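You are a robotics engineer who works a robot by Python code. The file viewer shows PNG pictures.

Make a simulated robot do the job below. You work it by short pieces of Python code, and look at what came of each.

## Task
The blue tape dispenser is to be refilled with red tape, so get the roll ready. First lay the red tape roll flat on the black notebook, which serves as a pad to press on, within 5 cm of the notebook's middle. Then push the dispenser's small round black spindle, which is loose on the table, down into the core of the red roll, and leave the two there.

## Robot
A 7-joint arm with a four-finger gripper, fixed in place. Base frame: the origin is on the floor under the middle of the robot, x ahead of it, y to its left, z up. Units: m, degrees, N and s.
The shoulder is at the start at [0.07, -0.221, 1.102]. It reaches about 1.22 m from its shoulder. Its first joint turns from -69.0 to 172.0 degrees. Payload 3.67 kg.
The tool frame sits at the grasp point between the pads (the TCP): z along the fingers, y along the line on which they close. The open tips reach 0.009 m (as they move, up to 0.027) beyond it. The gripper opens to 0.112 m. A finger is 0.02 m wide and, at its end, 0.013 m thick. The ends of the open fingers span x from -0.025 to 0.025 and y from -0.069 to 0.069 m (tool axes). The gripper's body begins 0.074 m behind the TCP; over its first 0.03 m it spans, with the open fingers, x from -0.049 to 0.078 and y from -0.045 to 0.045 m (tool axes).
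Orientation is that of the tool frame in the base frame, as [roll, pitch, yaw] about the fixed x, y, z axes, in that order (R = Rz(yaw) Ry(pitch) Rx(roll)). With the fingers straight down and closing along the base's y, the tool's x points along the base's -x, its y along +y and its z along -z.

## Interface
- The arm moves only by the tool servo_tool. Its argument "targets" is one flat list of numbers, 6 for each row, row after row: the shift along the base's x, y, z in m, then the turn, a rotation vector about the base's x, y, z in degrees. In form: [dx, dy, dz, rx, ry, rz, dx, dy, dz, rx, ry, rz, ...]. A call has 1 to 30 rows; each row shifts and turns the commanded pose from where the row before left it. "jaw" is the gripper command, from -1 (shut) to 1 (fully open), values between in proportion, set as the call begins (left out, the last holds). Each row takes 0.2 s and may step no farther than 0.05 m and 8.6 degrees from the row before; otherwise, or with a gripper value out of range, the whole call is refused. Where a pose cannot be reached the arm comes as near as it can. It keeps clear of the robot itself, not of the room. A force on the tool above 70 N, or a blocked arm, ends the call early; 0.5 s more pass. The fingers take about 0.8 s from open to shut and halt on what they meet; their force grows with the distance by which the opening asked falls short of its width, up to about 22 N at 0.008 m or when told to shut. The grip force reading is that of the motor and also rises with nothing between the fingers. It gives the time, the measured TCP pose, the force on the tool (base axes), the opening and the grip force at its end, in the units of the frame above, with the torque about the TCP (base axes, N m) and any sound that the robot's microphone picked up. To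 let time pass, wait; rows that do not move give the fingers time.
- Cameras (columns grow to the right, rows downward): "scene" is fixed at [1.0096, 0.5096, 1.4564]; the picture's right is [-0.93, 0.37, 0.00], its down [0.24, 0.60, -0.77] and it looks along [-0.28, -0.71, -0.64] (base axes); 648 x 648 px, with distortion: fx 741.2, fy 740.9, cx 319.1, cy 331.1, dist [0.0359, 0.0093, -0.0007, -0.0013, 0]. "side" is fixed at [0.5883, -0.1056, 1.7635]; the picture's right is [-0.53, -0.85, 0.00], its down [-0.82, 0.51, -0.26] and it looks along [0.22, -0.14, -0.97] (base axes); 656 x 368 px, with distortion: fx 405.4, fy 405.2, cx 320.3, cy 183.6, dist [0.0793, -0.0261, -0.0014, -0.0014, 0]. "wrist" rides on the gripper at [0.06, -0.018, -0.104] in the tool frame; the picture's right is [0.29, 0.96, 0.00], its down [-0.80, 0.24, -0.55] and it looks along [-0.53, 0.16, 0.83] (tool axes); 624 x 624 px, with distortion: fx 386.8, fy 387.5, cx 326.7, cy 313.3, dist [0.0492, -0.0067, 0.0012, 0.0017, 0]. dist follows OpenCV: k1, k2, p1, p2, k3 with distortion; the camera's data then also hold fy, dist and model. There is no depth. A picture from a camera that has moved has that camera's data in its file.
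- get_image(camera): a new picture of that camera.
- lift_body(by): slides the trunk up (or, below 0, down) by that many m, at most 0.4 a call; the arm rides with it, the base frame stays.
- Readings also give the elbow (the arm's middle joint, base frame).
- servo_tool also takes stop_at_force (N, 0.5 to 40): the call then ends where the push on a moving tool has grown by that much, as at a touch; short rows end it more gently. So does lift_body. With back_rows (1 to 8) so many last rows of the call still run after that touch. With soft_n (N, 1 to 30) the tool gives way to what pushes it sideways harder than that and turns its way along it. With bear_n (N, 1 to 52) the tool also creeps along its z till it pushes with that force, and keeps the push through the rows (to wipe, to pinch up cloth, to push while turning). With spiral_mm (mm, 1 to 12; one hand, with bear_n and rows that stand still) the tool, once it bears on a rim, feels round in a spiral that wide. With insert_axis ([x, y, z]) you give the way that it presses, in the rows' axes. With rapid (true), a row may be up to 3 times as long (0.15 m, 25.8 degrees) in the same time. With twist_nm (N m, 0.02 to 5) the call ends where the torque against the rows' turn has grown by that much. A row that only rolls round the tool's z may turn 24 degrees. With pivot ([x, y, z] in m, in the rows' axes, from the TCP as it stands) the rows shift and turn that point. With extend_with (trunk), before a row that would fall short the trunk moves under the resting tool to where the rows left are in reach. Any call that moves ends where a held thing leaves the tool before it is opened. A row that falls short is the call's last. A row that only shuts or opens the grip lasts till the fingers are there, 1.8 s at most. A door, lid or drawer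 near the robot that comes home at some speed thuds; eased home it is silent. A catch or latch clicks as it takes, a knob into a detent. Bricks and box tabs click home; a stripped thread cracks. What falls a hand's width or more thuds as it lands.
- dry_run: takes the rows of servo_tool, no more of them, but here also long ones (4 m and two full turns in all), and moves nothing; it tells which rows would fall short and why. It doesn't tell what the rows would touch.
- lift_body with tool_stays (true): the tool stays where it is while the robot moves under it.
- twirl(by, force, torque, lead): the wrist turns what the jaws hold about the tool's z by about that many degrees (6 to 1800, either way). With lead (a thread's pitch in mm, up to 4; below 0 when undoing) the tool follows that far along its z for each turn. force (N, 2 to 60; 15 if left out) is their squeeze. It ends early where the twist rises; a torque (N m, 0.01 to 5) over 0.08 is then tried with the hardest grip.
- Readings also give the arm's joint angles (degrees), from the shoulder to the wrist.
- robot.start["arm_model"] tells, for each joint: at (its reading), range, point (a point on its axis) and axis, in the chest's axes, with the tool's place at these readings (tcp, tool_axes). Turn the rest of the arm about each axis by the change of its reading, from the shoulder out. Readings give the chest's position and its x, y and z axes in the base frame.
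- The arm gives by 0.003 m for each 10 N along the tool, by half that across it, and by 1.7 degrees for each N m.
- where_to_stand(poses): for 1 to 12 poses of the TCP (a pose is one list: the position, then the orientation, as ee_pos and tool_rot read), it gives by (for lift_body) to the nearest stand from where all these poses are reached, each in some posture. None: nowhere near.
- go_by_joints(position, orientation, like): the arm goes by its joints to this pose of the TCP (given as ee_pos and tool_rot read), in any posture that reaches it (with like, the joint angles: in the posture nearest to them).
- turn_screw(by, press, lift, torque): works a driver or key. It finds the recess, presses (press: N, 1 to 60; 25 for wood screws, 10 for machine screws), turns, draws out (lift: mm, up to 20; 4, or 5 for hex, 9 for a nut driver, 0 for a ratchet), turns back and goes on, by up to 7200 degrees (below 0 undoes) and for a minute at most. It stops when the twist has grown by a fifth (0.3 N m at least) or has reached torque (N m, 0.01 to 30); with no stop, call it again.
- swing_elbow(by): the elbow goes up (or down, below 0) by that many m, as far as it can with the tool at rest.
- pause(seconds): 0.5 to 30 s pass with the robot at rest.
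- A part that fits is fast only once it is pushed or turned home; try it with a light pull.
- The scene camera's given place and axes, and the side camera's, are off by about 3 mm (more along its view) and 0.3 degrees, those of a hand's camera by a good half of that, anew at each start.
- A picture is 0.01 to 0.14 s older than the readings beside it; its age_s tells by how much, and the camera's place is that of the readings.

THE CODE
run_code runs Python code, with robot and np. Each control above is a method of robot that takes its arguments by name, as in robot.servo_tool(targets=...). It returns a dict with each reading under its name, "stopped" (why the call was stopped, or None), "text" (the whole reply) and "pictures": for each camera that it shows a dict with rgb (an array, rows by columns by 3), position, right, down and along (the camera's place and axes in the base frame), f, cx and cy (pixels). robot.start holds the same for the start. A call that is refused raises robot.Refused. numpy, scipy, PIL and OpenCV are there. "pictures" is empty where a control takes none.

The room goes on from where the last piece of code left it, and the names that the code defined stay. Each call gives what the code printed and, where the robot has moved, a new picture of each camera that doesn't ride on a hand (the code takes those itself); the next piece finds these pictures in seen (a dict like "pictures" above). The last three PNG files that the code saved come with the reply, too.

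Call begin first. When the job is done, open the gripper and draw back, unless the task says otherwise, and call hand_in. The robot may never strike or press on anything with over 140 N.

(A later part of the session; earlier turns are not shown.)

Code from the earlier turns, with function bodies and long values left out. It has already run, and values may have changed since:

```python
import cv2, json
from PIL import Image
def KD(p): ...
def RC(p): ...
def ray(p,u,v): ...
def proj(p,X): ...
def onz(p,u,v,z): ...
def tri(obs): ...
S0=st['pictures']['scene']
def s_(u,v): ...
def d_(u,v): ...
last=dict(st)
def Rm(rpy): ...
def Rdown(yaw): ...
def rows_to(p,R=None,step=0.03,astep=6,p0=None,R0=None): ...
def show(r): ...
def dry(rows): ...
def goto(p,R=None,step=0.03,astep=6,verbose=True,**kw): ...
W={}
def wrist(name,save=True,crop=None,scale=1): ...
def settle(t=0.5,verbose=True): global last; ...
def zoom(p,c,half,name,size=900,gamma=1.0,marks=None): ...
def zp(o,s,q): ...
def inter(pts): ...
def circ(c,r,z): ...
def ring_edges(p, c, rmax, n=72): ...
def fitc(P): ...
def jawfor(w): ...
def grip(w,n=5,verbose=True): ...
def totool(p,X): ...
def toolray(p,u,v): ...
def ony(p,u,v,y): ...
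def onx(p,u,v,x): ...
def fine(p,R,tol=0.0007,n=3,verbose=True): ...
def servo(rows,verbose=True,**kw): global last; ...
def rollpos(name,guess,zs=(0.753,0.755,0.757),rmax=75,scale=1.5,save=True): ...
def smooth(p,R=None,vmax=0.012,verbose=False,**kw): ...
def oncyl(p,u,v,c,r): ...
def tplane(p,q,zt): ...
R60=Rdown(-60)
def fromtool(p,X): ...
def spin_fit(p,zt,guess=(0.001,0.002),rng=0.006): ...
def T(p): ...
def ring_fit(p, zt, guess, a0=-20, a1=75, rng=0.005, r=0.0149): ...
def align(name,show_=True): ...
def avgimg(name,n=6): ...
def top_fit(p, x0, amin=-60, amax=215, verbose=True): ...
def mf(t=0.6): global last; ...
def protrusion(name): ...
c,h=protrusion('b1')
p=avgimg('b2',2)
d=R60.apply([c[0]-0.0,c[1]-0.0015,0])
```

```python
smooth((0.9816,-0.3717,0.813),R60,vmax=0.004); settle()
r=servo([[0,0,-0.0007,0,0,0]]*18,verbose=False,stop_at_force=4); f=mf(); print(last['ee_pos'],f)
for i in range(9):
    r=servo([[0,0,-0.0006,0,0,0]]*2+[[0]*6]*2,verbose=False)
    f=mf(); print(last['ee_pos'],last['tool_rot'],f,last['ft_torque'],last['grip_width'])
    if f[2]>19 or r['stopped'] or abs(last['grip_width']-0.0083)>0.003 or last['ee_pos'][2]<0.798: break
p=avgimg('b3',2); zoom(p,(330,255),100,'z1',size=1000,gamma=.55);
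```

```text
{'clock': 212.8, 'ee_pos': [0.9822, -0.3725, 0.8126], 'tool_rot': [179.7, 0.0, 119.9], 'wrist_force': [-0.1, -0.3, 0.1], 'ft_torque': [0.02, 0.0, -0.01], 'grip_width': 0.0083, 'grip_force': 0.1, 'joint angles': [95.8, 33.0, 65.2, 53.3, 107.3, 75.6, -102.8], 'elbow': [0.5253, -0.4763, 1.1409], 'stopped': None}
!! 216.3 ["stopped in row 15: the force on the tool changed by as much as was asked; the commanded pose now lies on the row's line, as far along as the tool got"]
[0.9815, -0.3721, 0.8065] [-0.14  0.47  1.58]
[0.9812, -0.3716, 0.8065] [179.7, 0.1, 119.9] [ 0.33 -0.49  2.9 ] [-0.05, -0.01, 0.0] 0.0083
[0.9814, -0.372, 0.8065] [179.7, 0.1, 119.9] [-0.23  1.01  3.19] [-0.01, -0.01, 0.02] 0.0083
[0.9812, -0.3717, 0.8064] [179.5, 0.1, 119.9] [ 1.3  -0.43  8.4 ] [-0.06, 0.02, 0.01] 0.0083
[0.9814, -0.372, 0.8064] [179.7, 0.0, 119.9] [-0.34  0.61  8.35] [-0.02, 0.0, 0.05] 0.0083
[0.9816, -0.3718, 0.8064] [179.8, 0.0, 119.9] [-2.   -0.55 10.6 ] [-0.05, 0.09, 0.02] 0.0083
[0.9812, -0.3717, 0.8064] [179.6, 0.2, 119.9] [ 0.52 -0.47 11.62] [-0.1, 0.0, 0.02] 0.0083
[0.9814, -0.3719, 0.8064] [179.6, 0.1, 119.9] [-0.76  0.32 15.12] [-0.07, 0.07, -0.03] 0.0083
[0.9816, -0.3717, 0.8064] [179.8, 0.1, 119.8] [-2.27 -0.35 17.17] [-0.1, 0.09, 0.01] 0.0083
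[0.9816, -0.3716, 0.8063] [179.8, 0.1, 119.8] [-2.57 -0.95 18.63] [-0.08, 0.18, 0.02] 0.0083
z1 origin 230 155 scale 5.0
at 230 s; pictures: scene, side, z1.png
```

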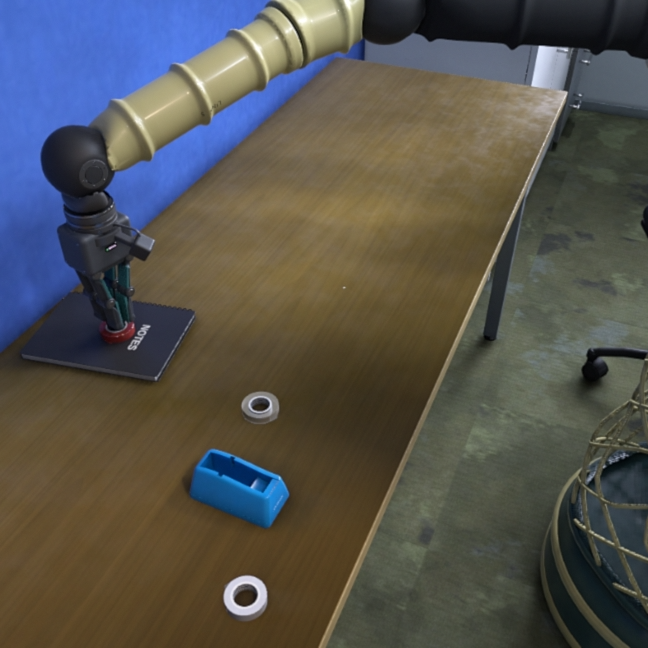

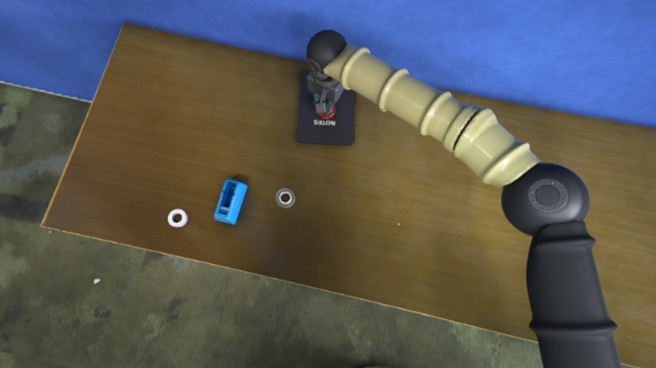

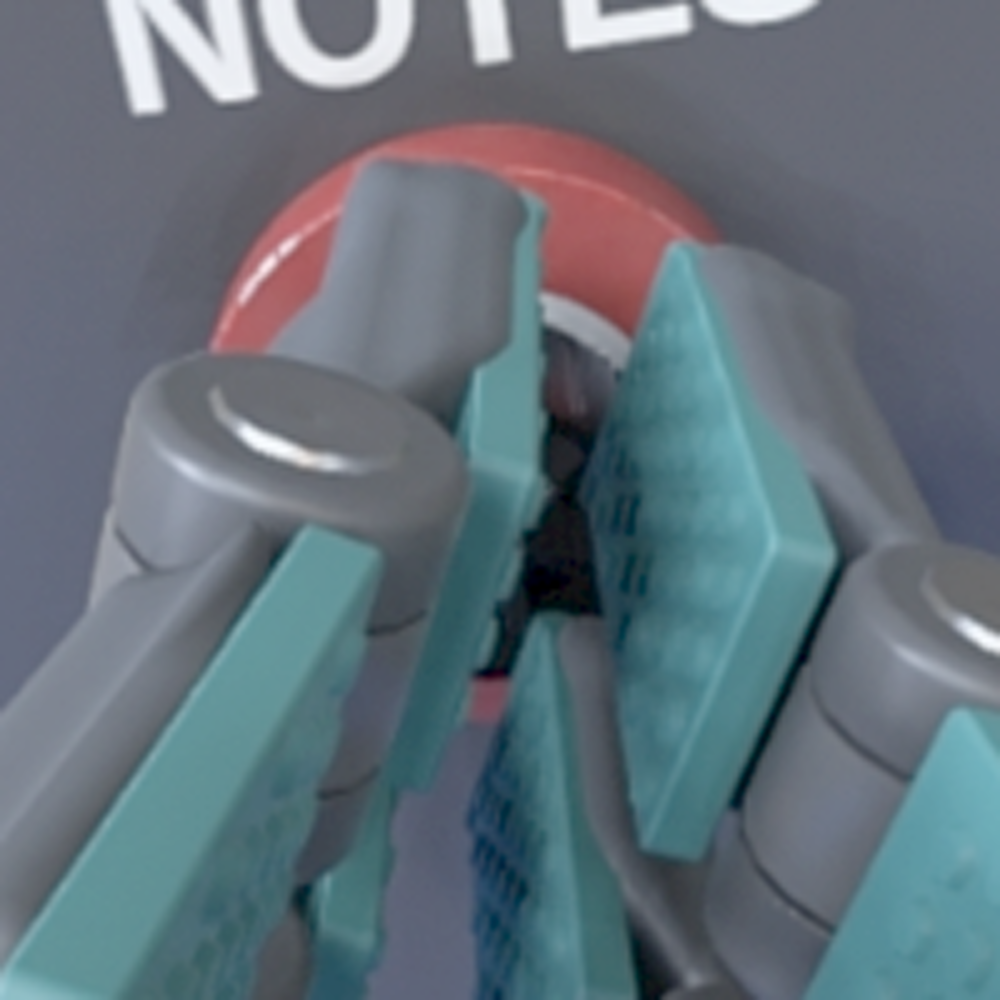

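```python
servo([[0,0,0.002,0,0,0]]*7+[[0,0,0.005,0,0,0]]*4,verbose=False); settle()
grip(0.112,n=5,verbose=False)
smooth((0.982,-0.372,0.82),R60,vmax=0.008); settle()
p=avgimg('c1',4); c,h=protrusion('c1'); zoom(p,(330,235),80,'z1',size=1120,gamma=.55)
print('roll centre',fromtool(p,[c[0],c[1],p['tcp'][2]-0.769]))
smooth((0.95,-0.35,0.96),Rdown(-55),vmax=0.02); settle()
wrist('c2',scale=1.5);
```

```text
{'clock': 233.5, 'ee_pos': [0.9815, -0.3716, 0.8289], 'tool_rot': [179.8, -0.1, 119.9], 'wrist_force': [0.0, -0.1, 0.3], 'ft_torque': [0.02, 0.03, 0.0], 'grip_width': 0.0083, 'grip_force': 0.0, 'joint angles': [96.7, 33.2, 65.3, 53.7, 107.4, 76.5, -102.6], 'elbow': [0.5219, -0.4775, 1.1512], 'stopped': None}
{'clock': 237.9, 'ee_pos': [0.9814, -0.3708, 0.821], 'tool_rot': [179.7, 0.4, 120.6], 'wrist_force': [0.3, 0.2, 0.0], 'ft_torque': [0.01, 0.0, 0.0], 'grip_width': 0.112, 'grip_force': 0.1, 'joint angles': [96.4, 33.1, 65.2, 53.9, 106.9, 75.9, -102.8], 'elbow': [0.5205, -0.4797, 1.148], 'stopped': None}
c1 ring [-0.0003  0.0008] zt 0.052 protrusion 0.0138 top [-0.0003  0.0008  0.0099]
[ -1.739    1.2065  41.8318   0.8241  -0.1101 -29.8429] -3.8533438125925983
z1 origin 250 155 scale 7.0
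roll centre [ 0.9827 -0.3708  0.769 ]
{'clock': 241.3, 'ee_pos': [0.9509, -0.3491, 0.9603], 'tool_rot': [179.7, -0.2, 124.7], 'wrist_force': [-0.6, -0.6, -0.5], 'ft_torque': [-0.03, 0.01, -0.03], 'grip_width': 0.112, 'grip_force': 0.1, 'joint angles': [106.2, 36.4, 66.4, 62.7, 108.1, 84.0, -101.9], 'elbow': [0.495, -0.5021, 1.2224], 'stopped': None}
at 241 s; pictures: scene, side, z1.png, c2.png
```

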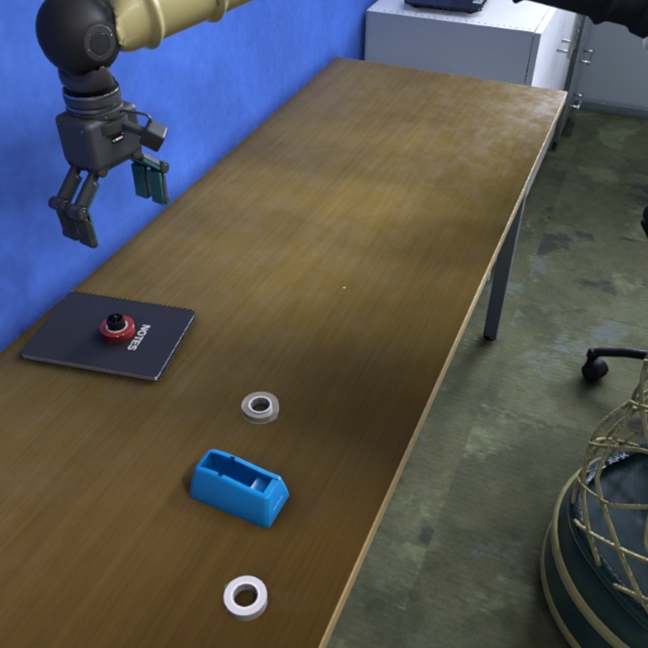

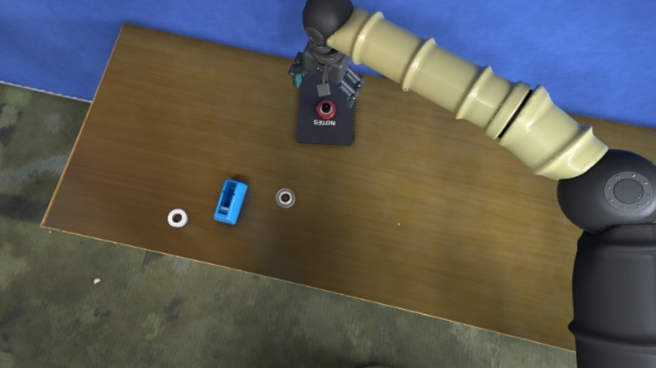

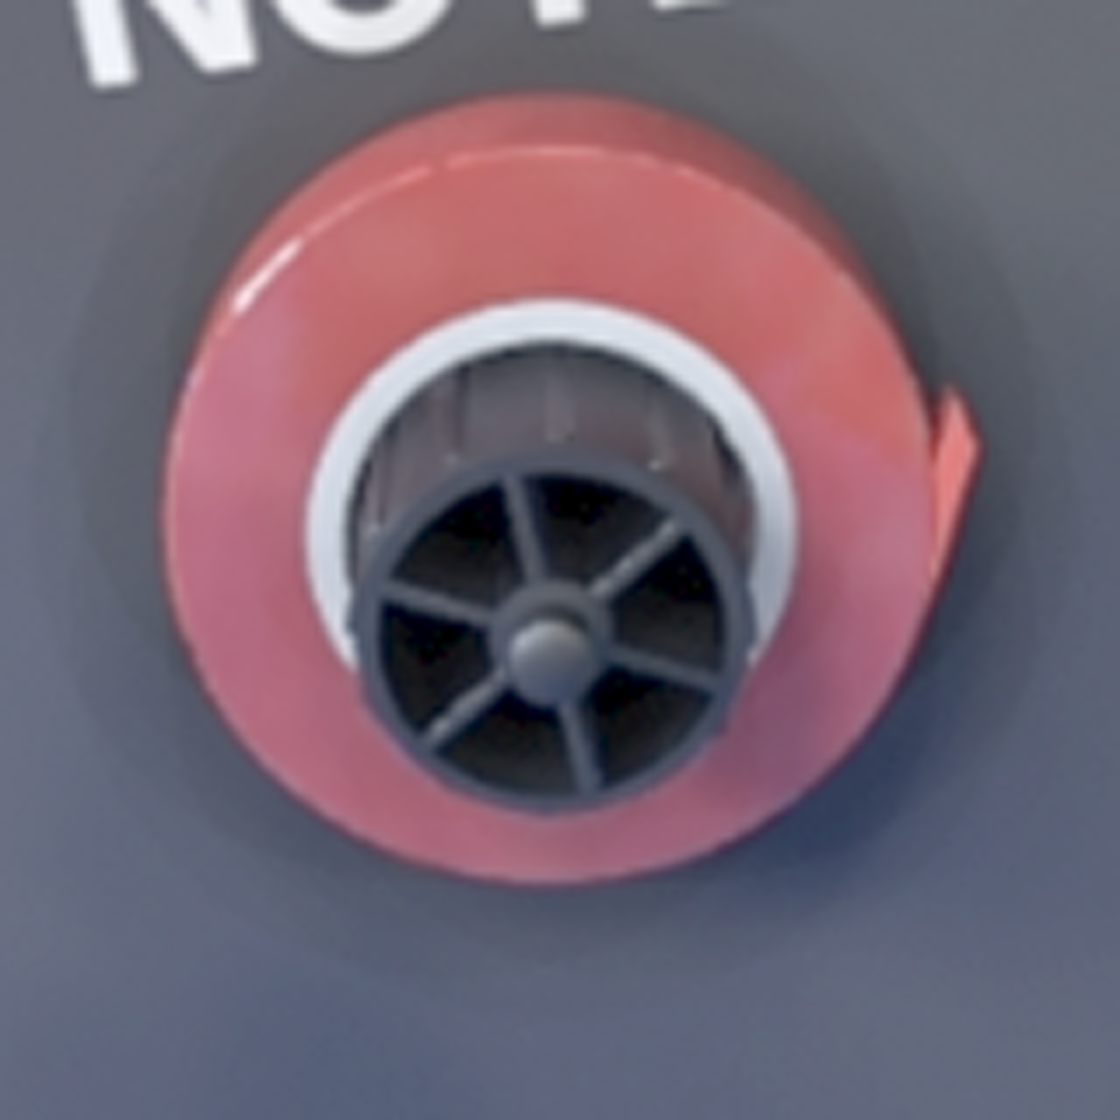

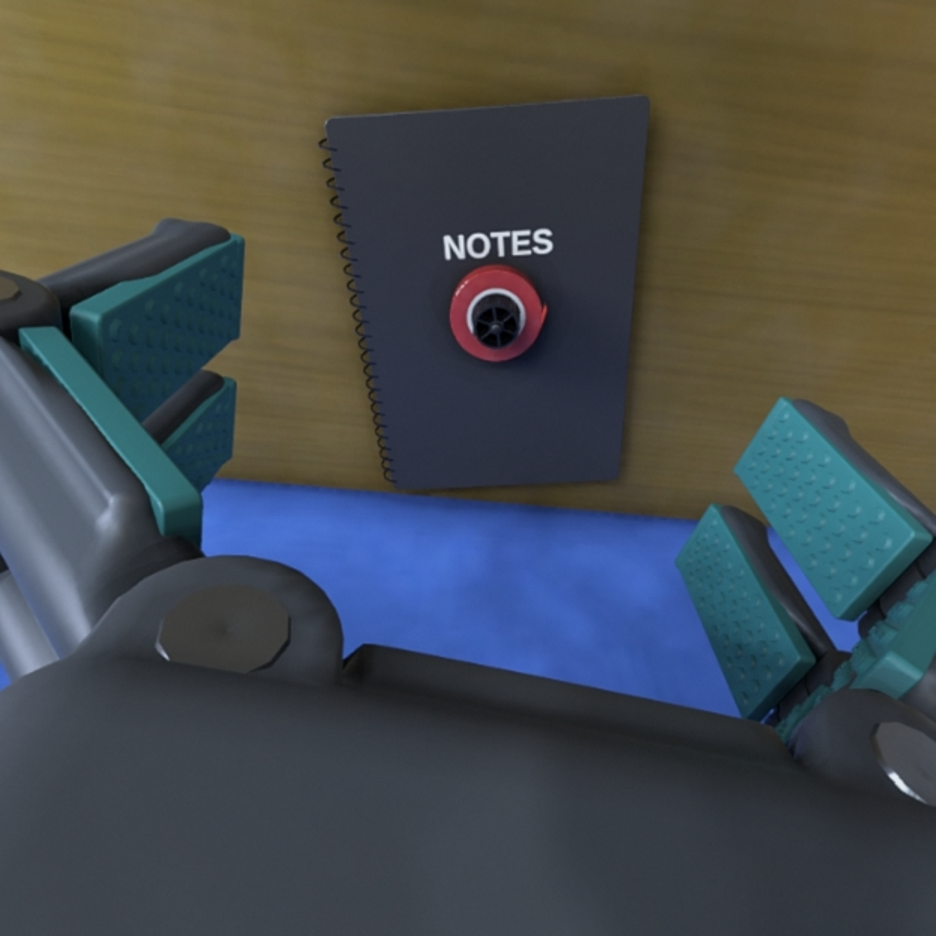

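```python
p=W['c2']
C=np.array([onz(p,*zp((0,0),1.5,q),0.757) for q in [(326,119),(649,95),(620,479),(395,489)]])
rc=onz(p,*zp((0,0),1.5,(496,317)),0.769)
print(C,C.mean(0),rc,'dist',np.linalg.norm((rc-C.mean(0))[:2]))
smooth((0.75,-0.2,0.99),Rdown(-45),vmax=0.025); settle(1.0)
sc=robot.get_image(camera='scene')['pictures']['scene']
Image.fromarray(np.hstack([cv2.resize(x['rgb'][270:648,0:380],None,fx=2.4,fy=2.4,interpolation=cv2.INTER_CUBIC) for x in (S0,sc)])).save('z1.png')
zoom(sc,(117,326),30,'z2',size=900,gamma=.7);
```

```text
[[ 0.8683 -0.3764  0.757 ]
 [ 0.9512 -0.2592  0.757 ]
 [ 1.1191 -0.3763  0.757 ]
 [ 1.0343 -0.494   0.757 ]] [ 0.9932 -0.3765  0.757 ] [ 0.983  -0.3701  0.769 ] dist 0.012070185390644634
{'clock': 245.7, 'ee_pos': [0.7489, -0.2013, 0.9903], 'tool_rot': [-179.7, 0.0, 134.8], 'wrist_force': [0.0, 0.5, 0.1], 'ft_torque': [0.01, 0.03, 0.01], 'grip_width': 0.112, 'grip_force': 0.0, 'joint angles': [115.8, 43.9, 66.5, 101.8, 107.1, 82.0, -82.0], 'elbow': [0.4349, -0.5585, 1.2726], 'stopped': None}
z2 origin 87 296 scale 15.0
at 246 s; pictures: scene, side, z1.png, z2.png
```

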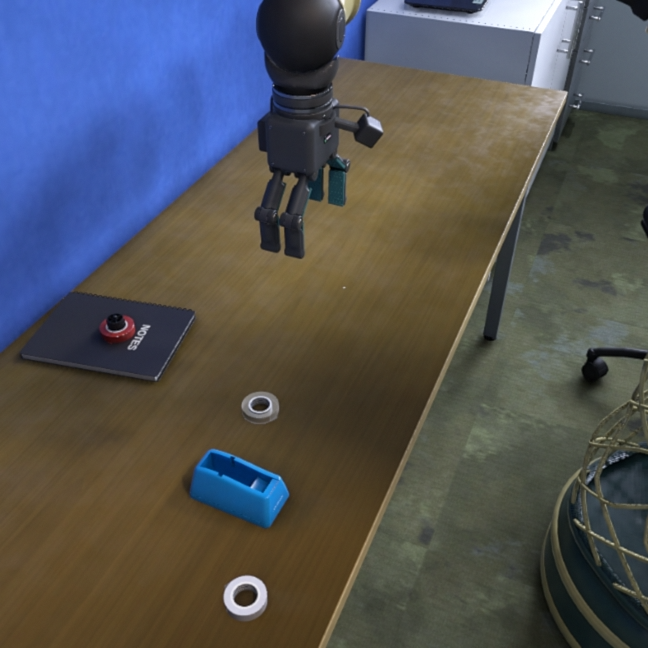

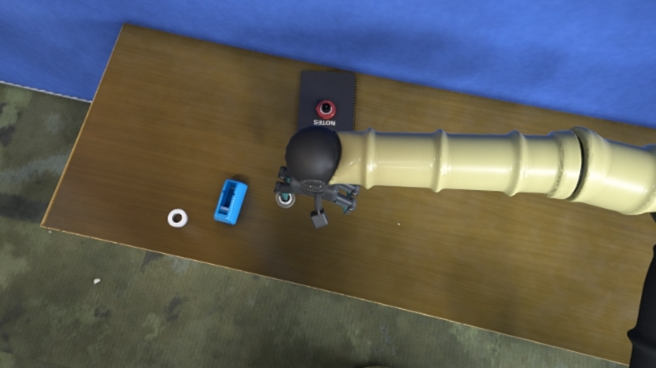

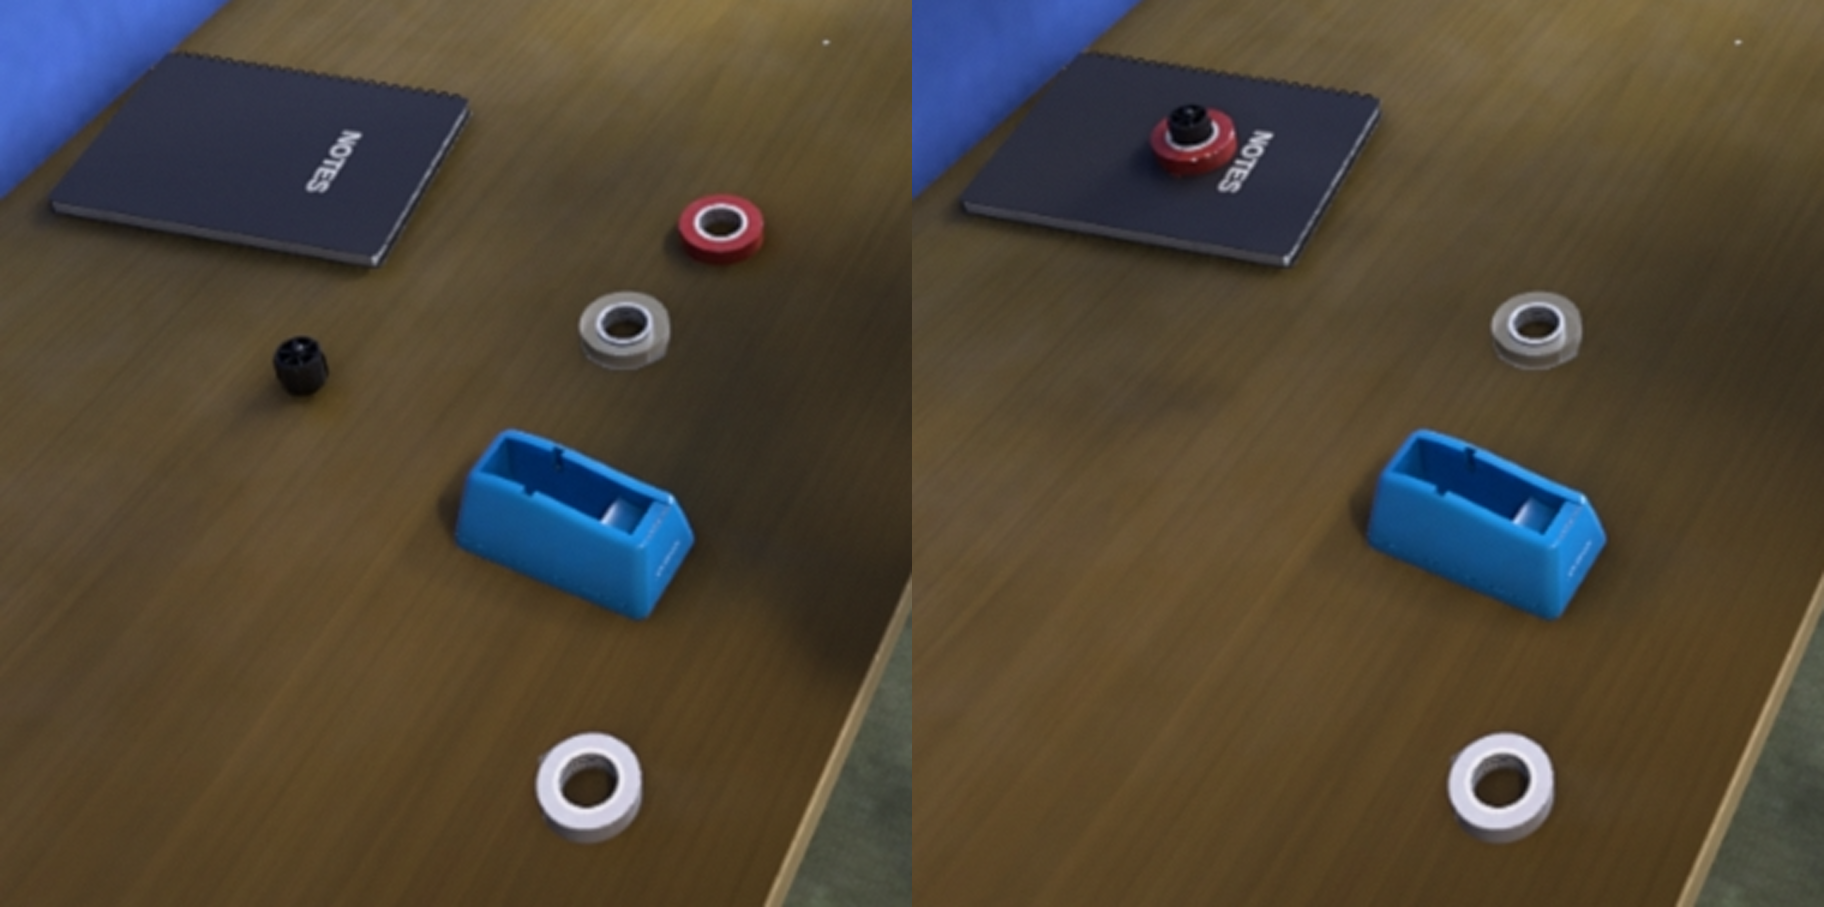

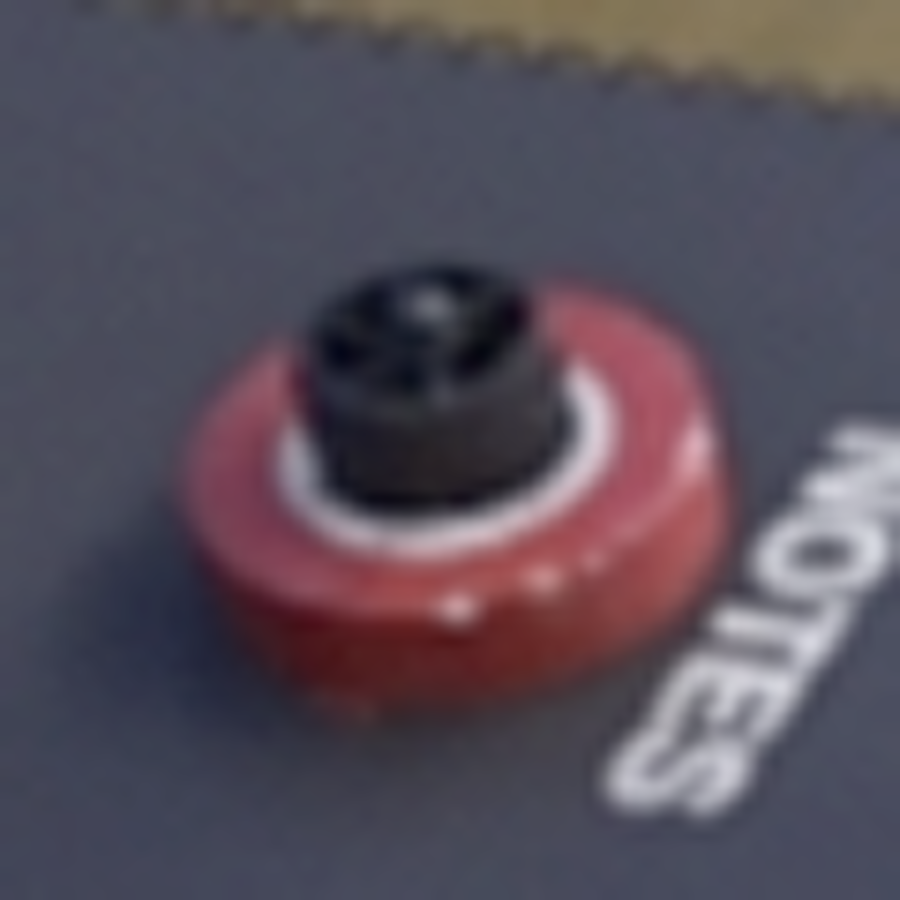

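Request:
hand_in()

```text
Handed in.
```

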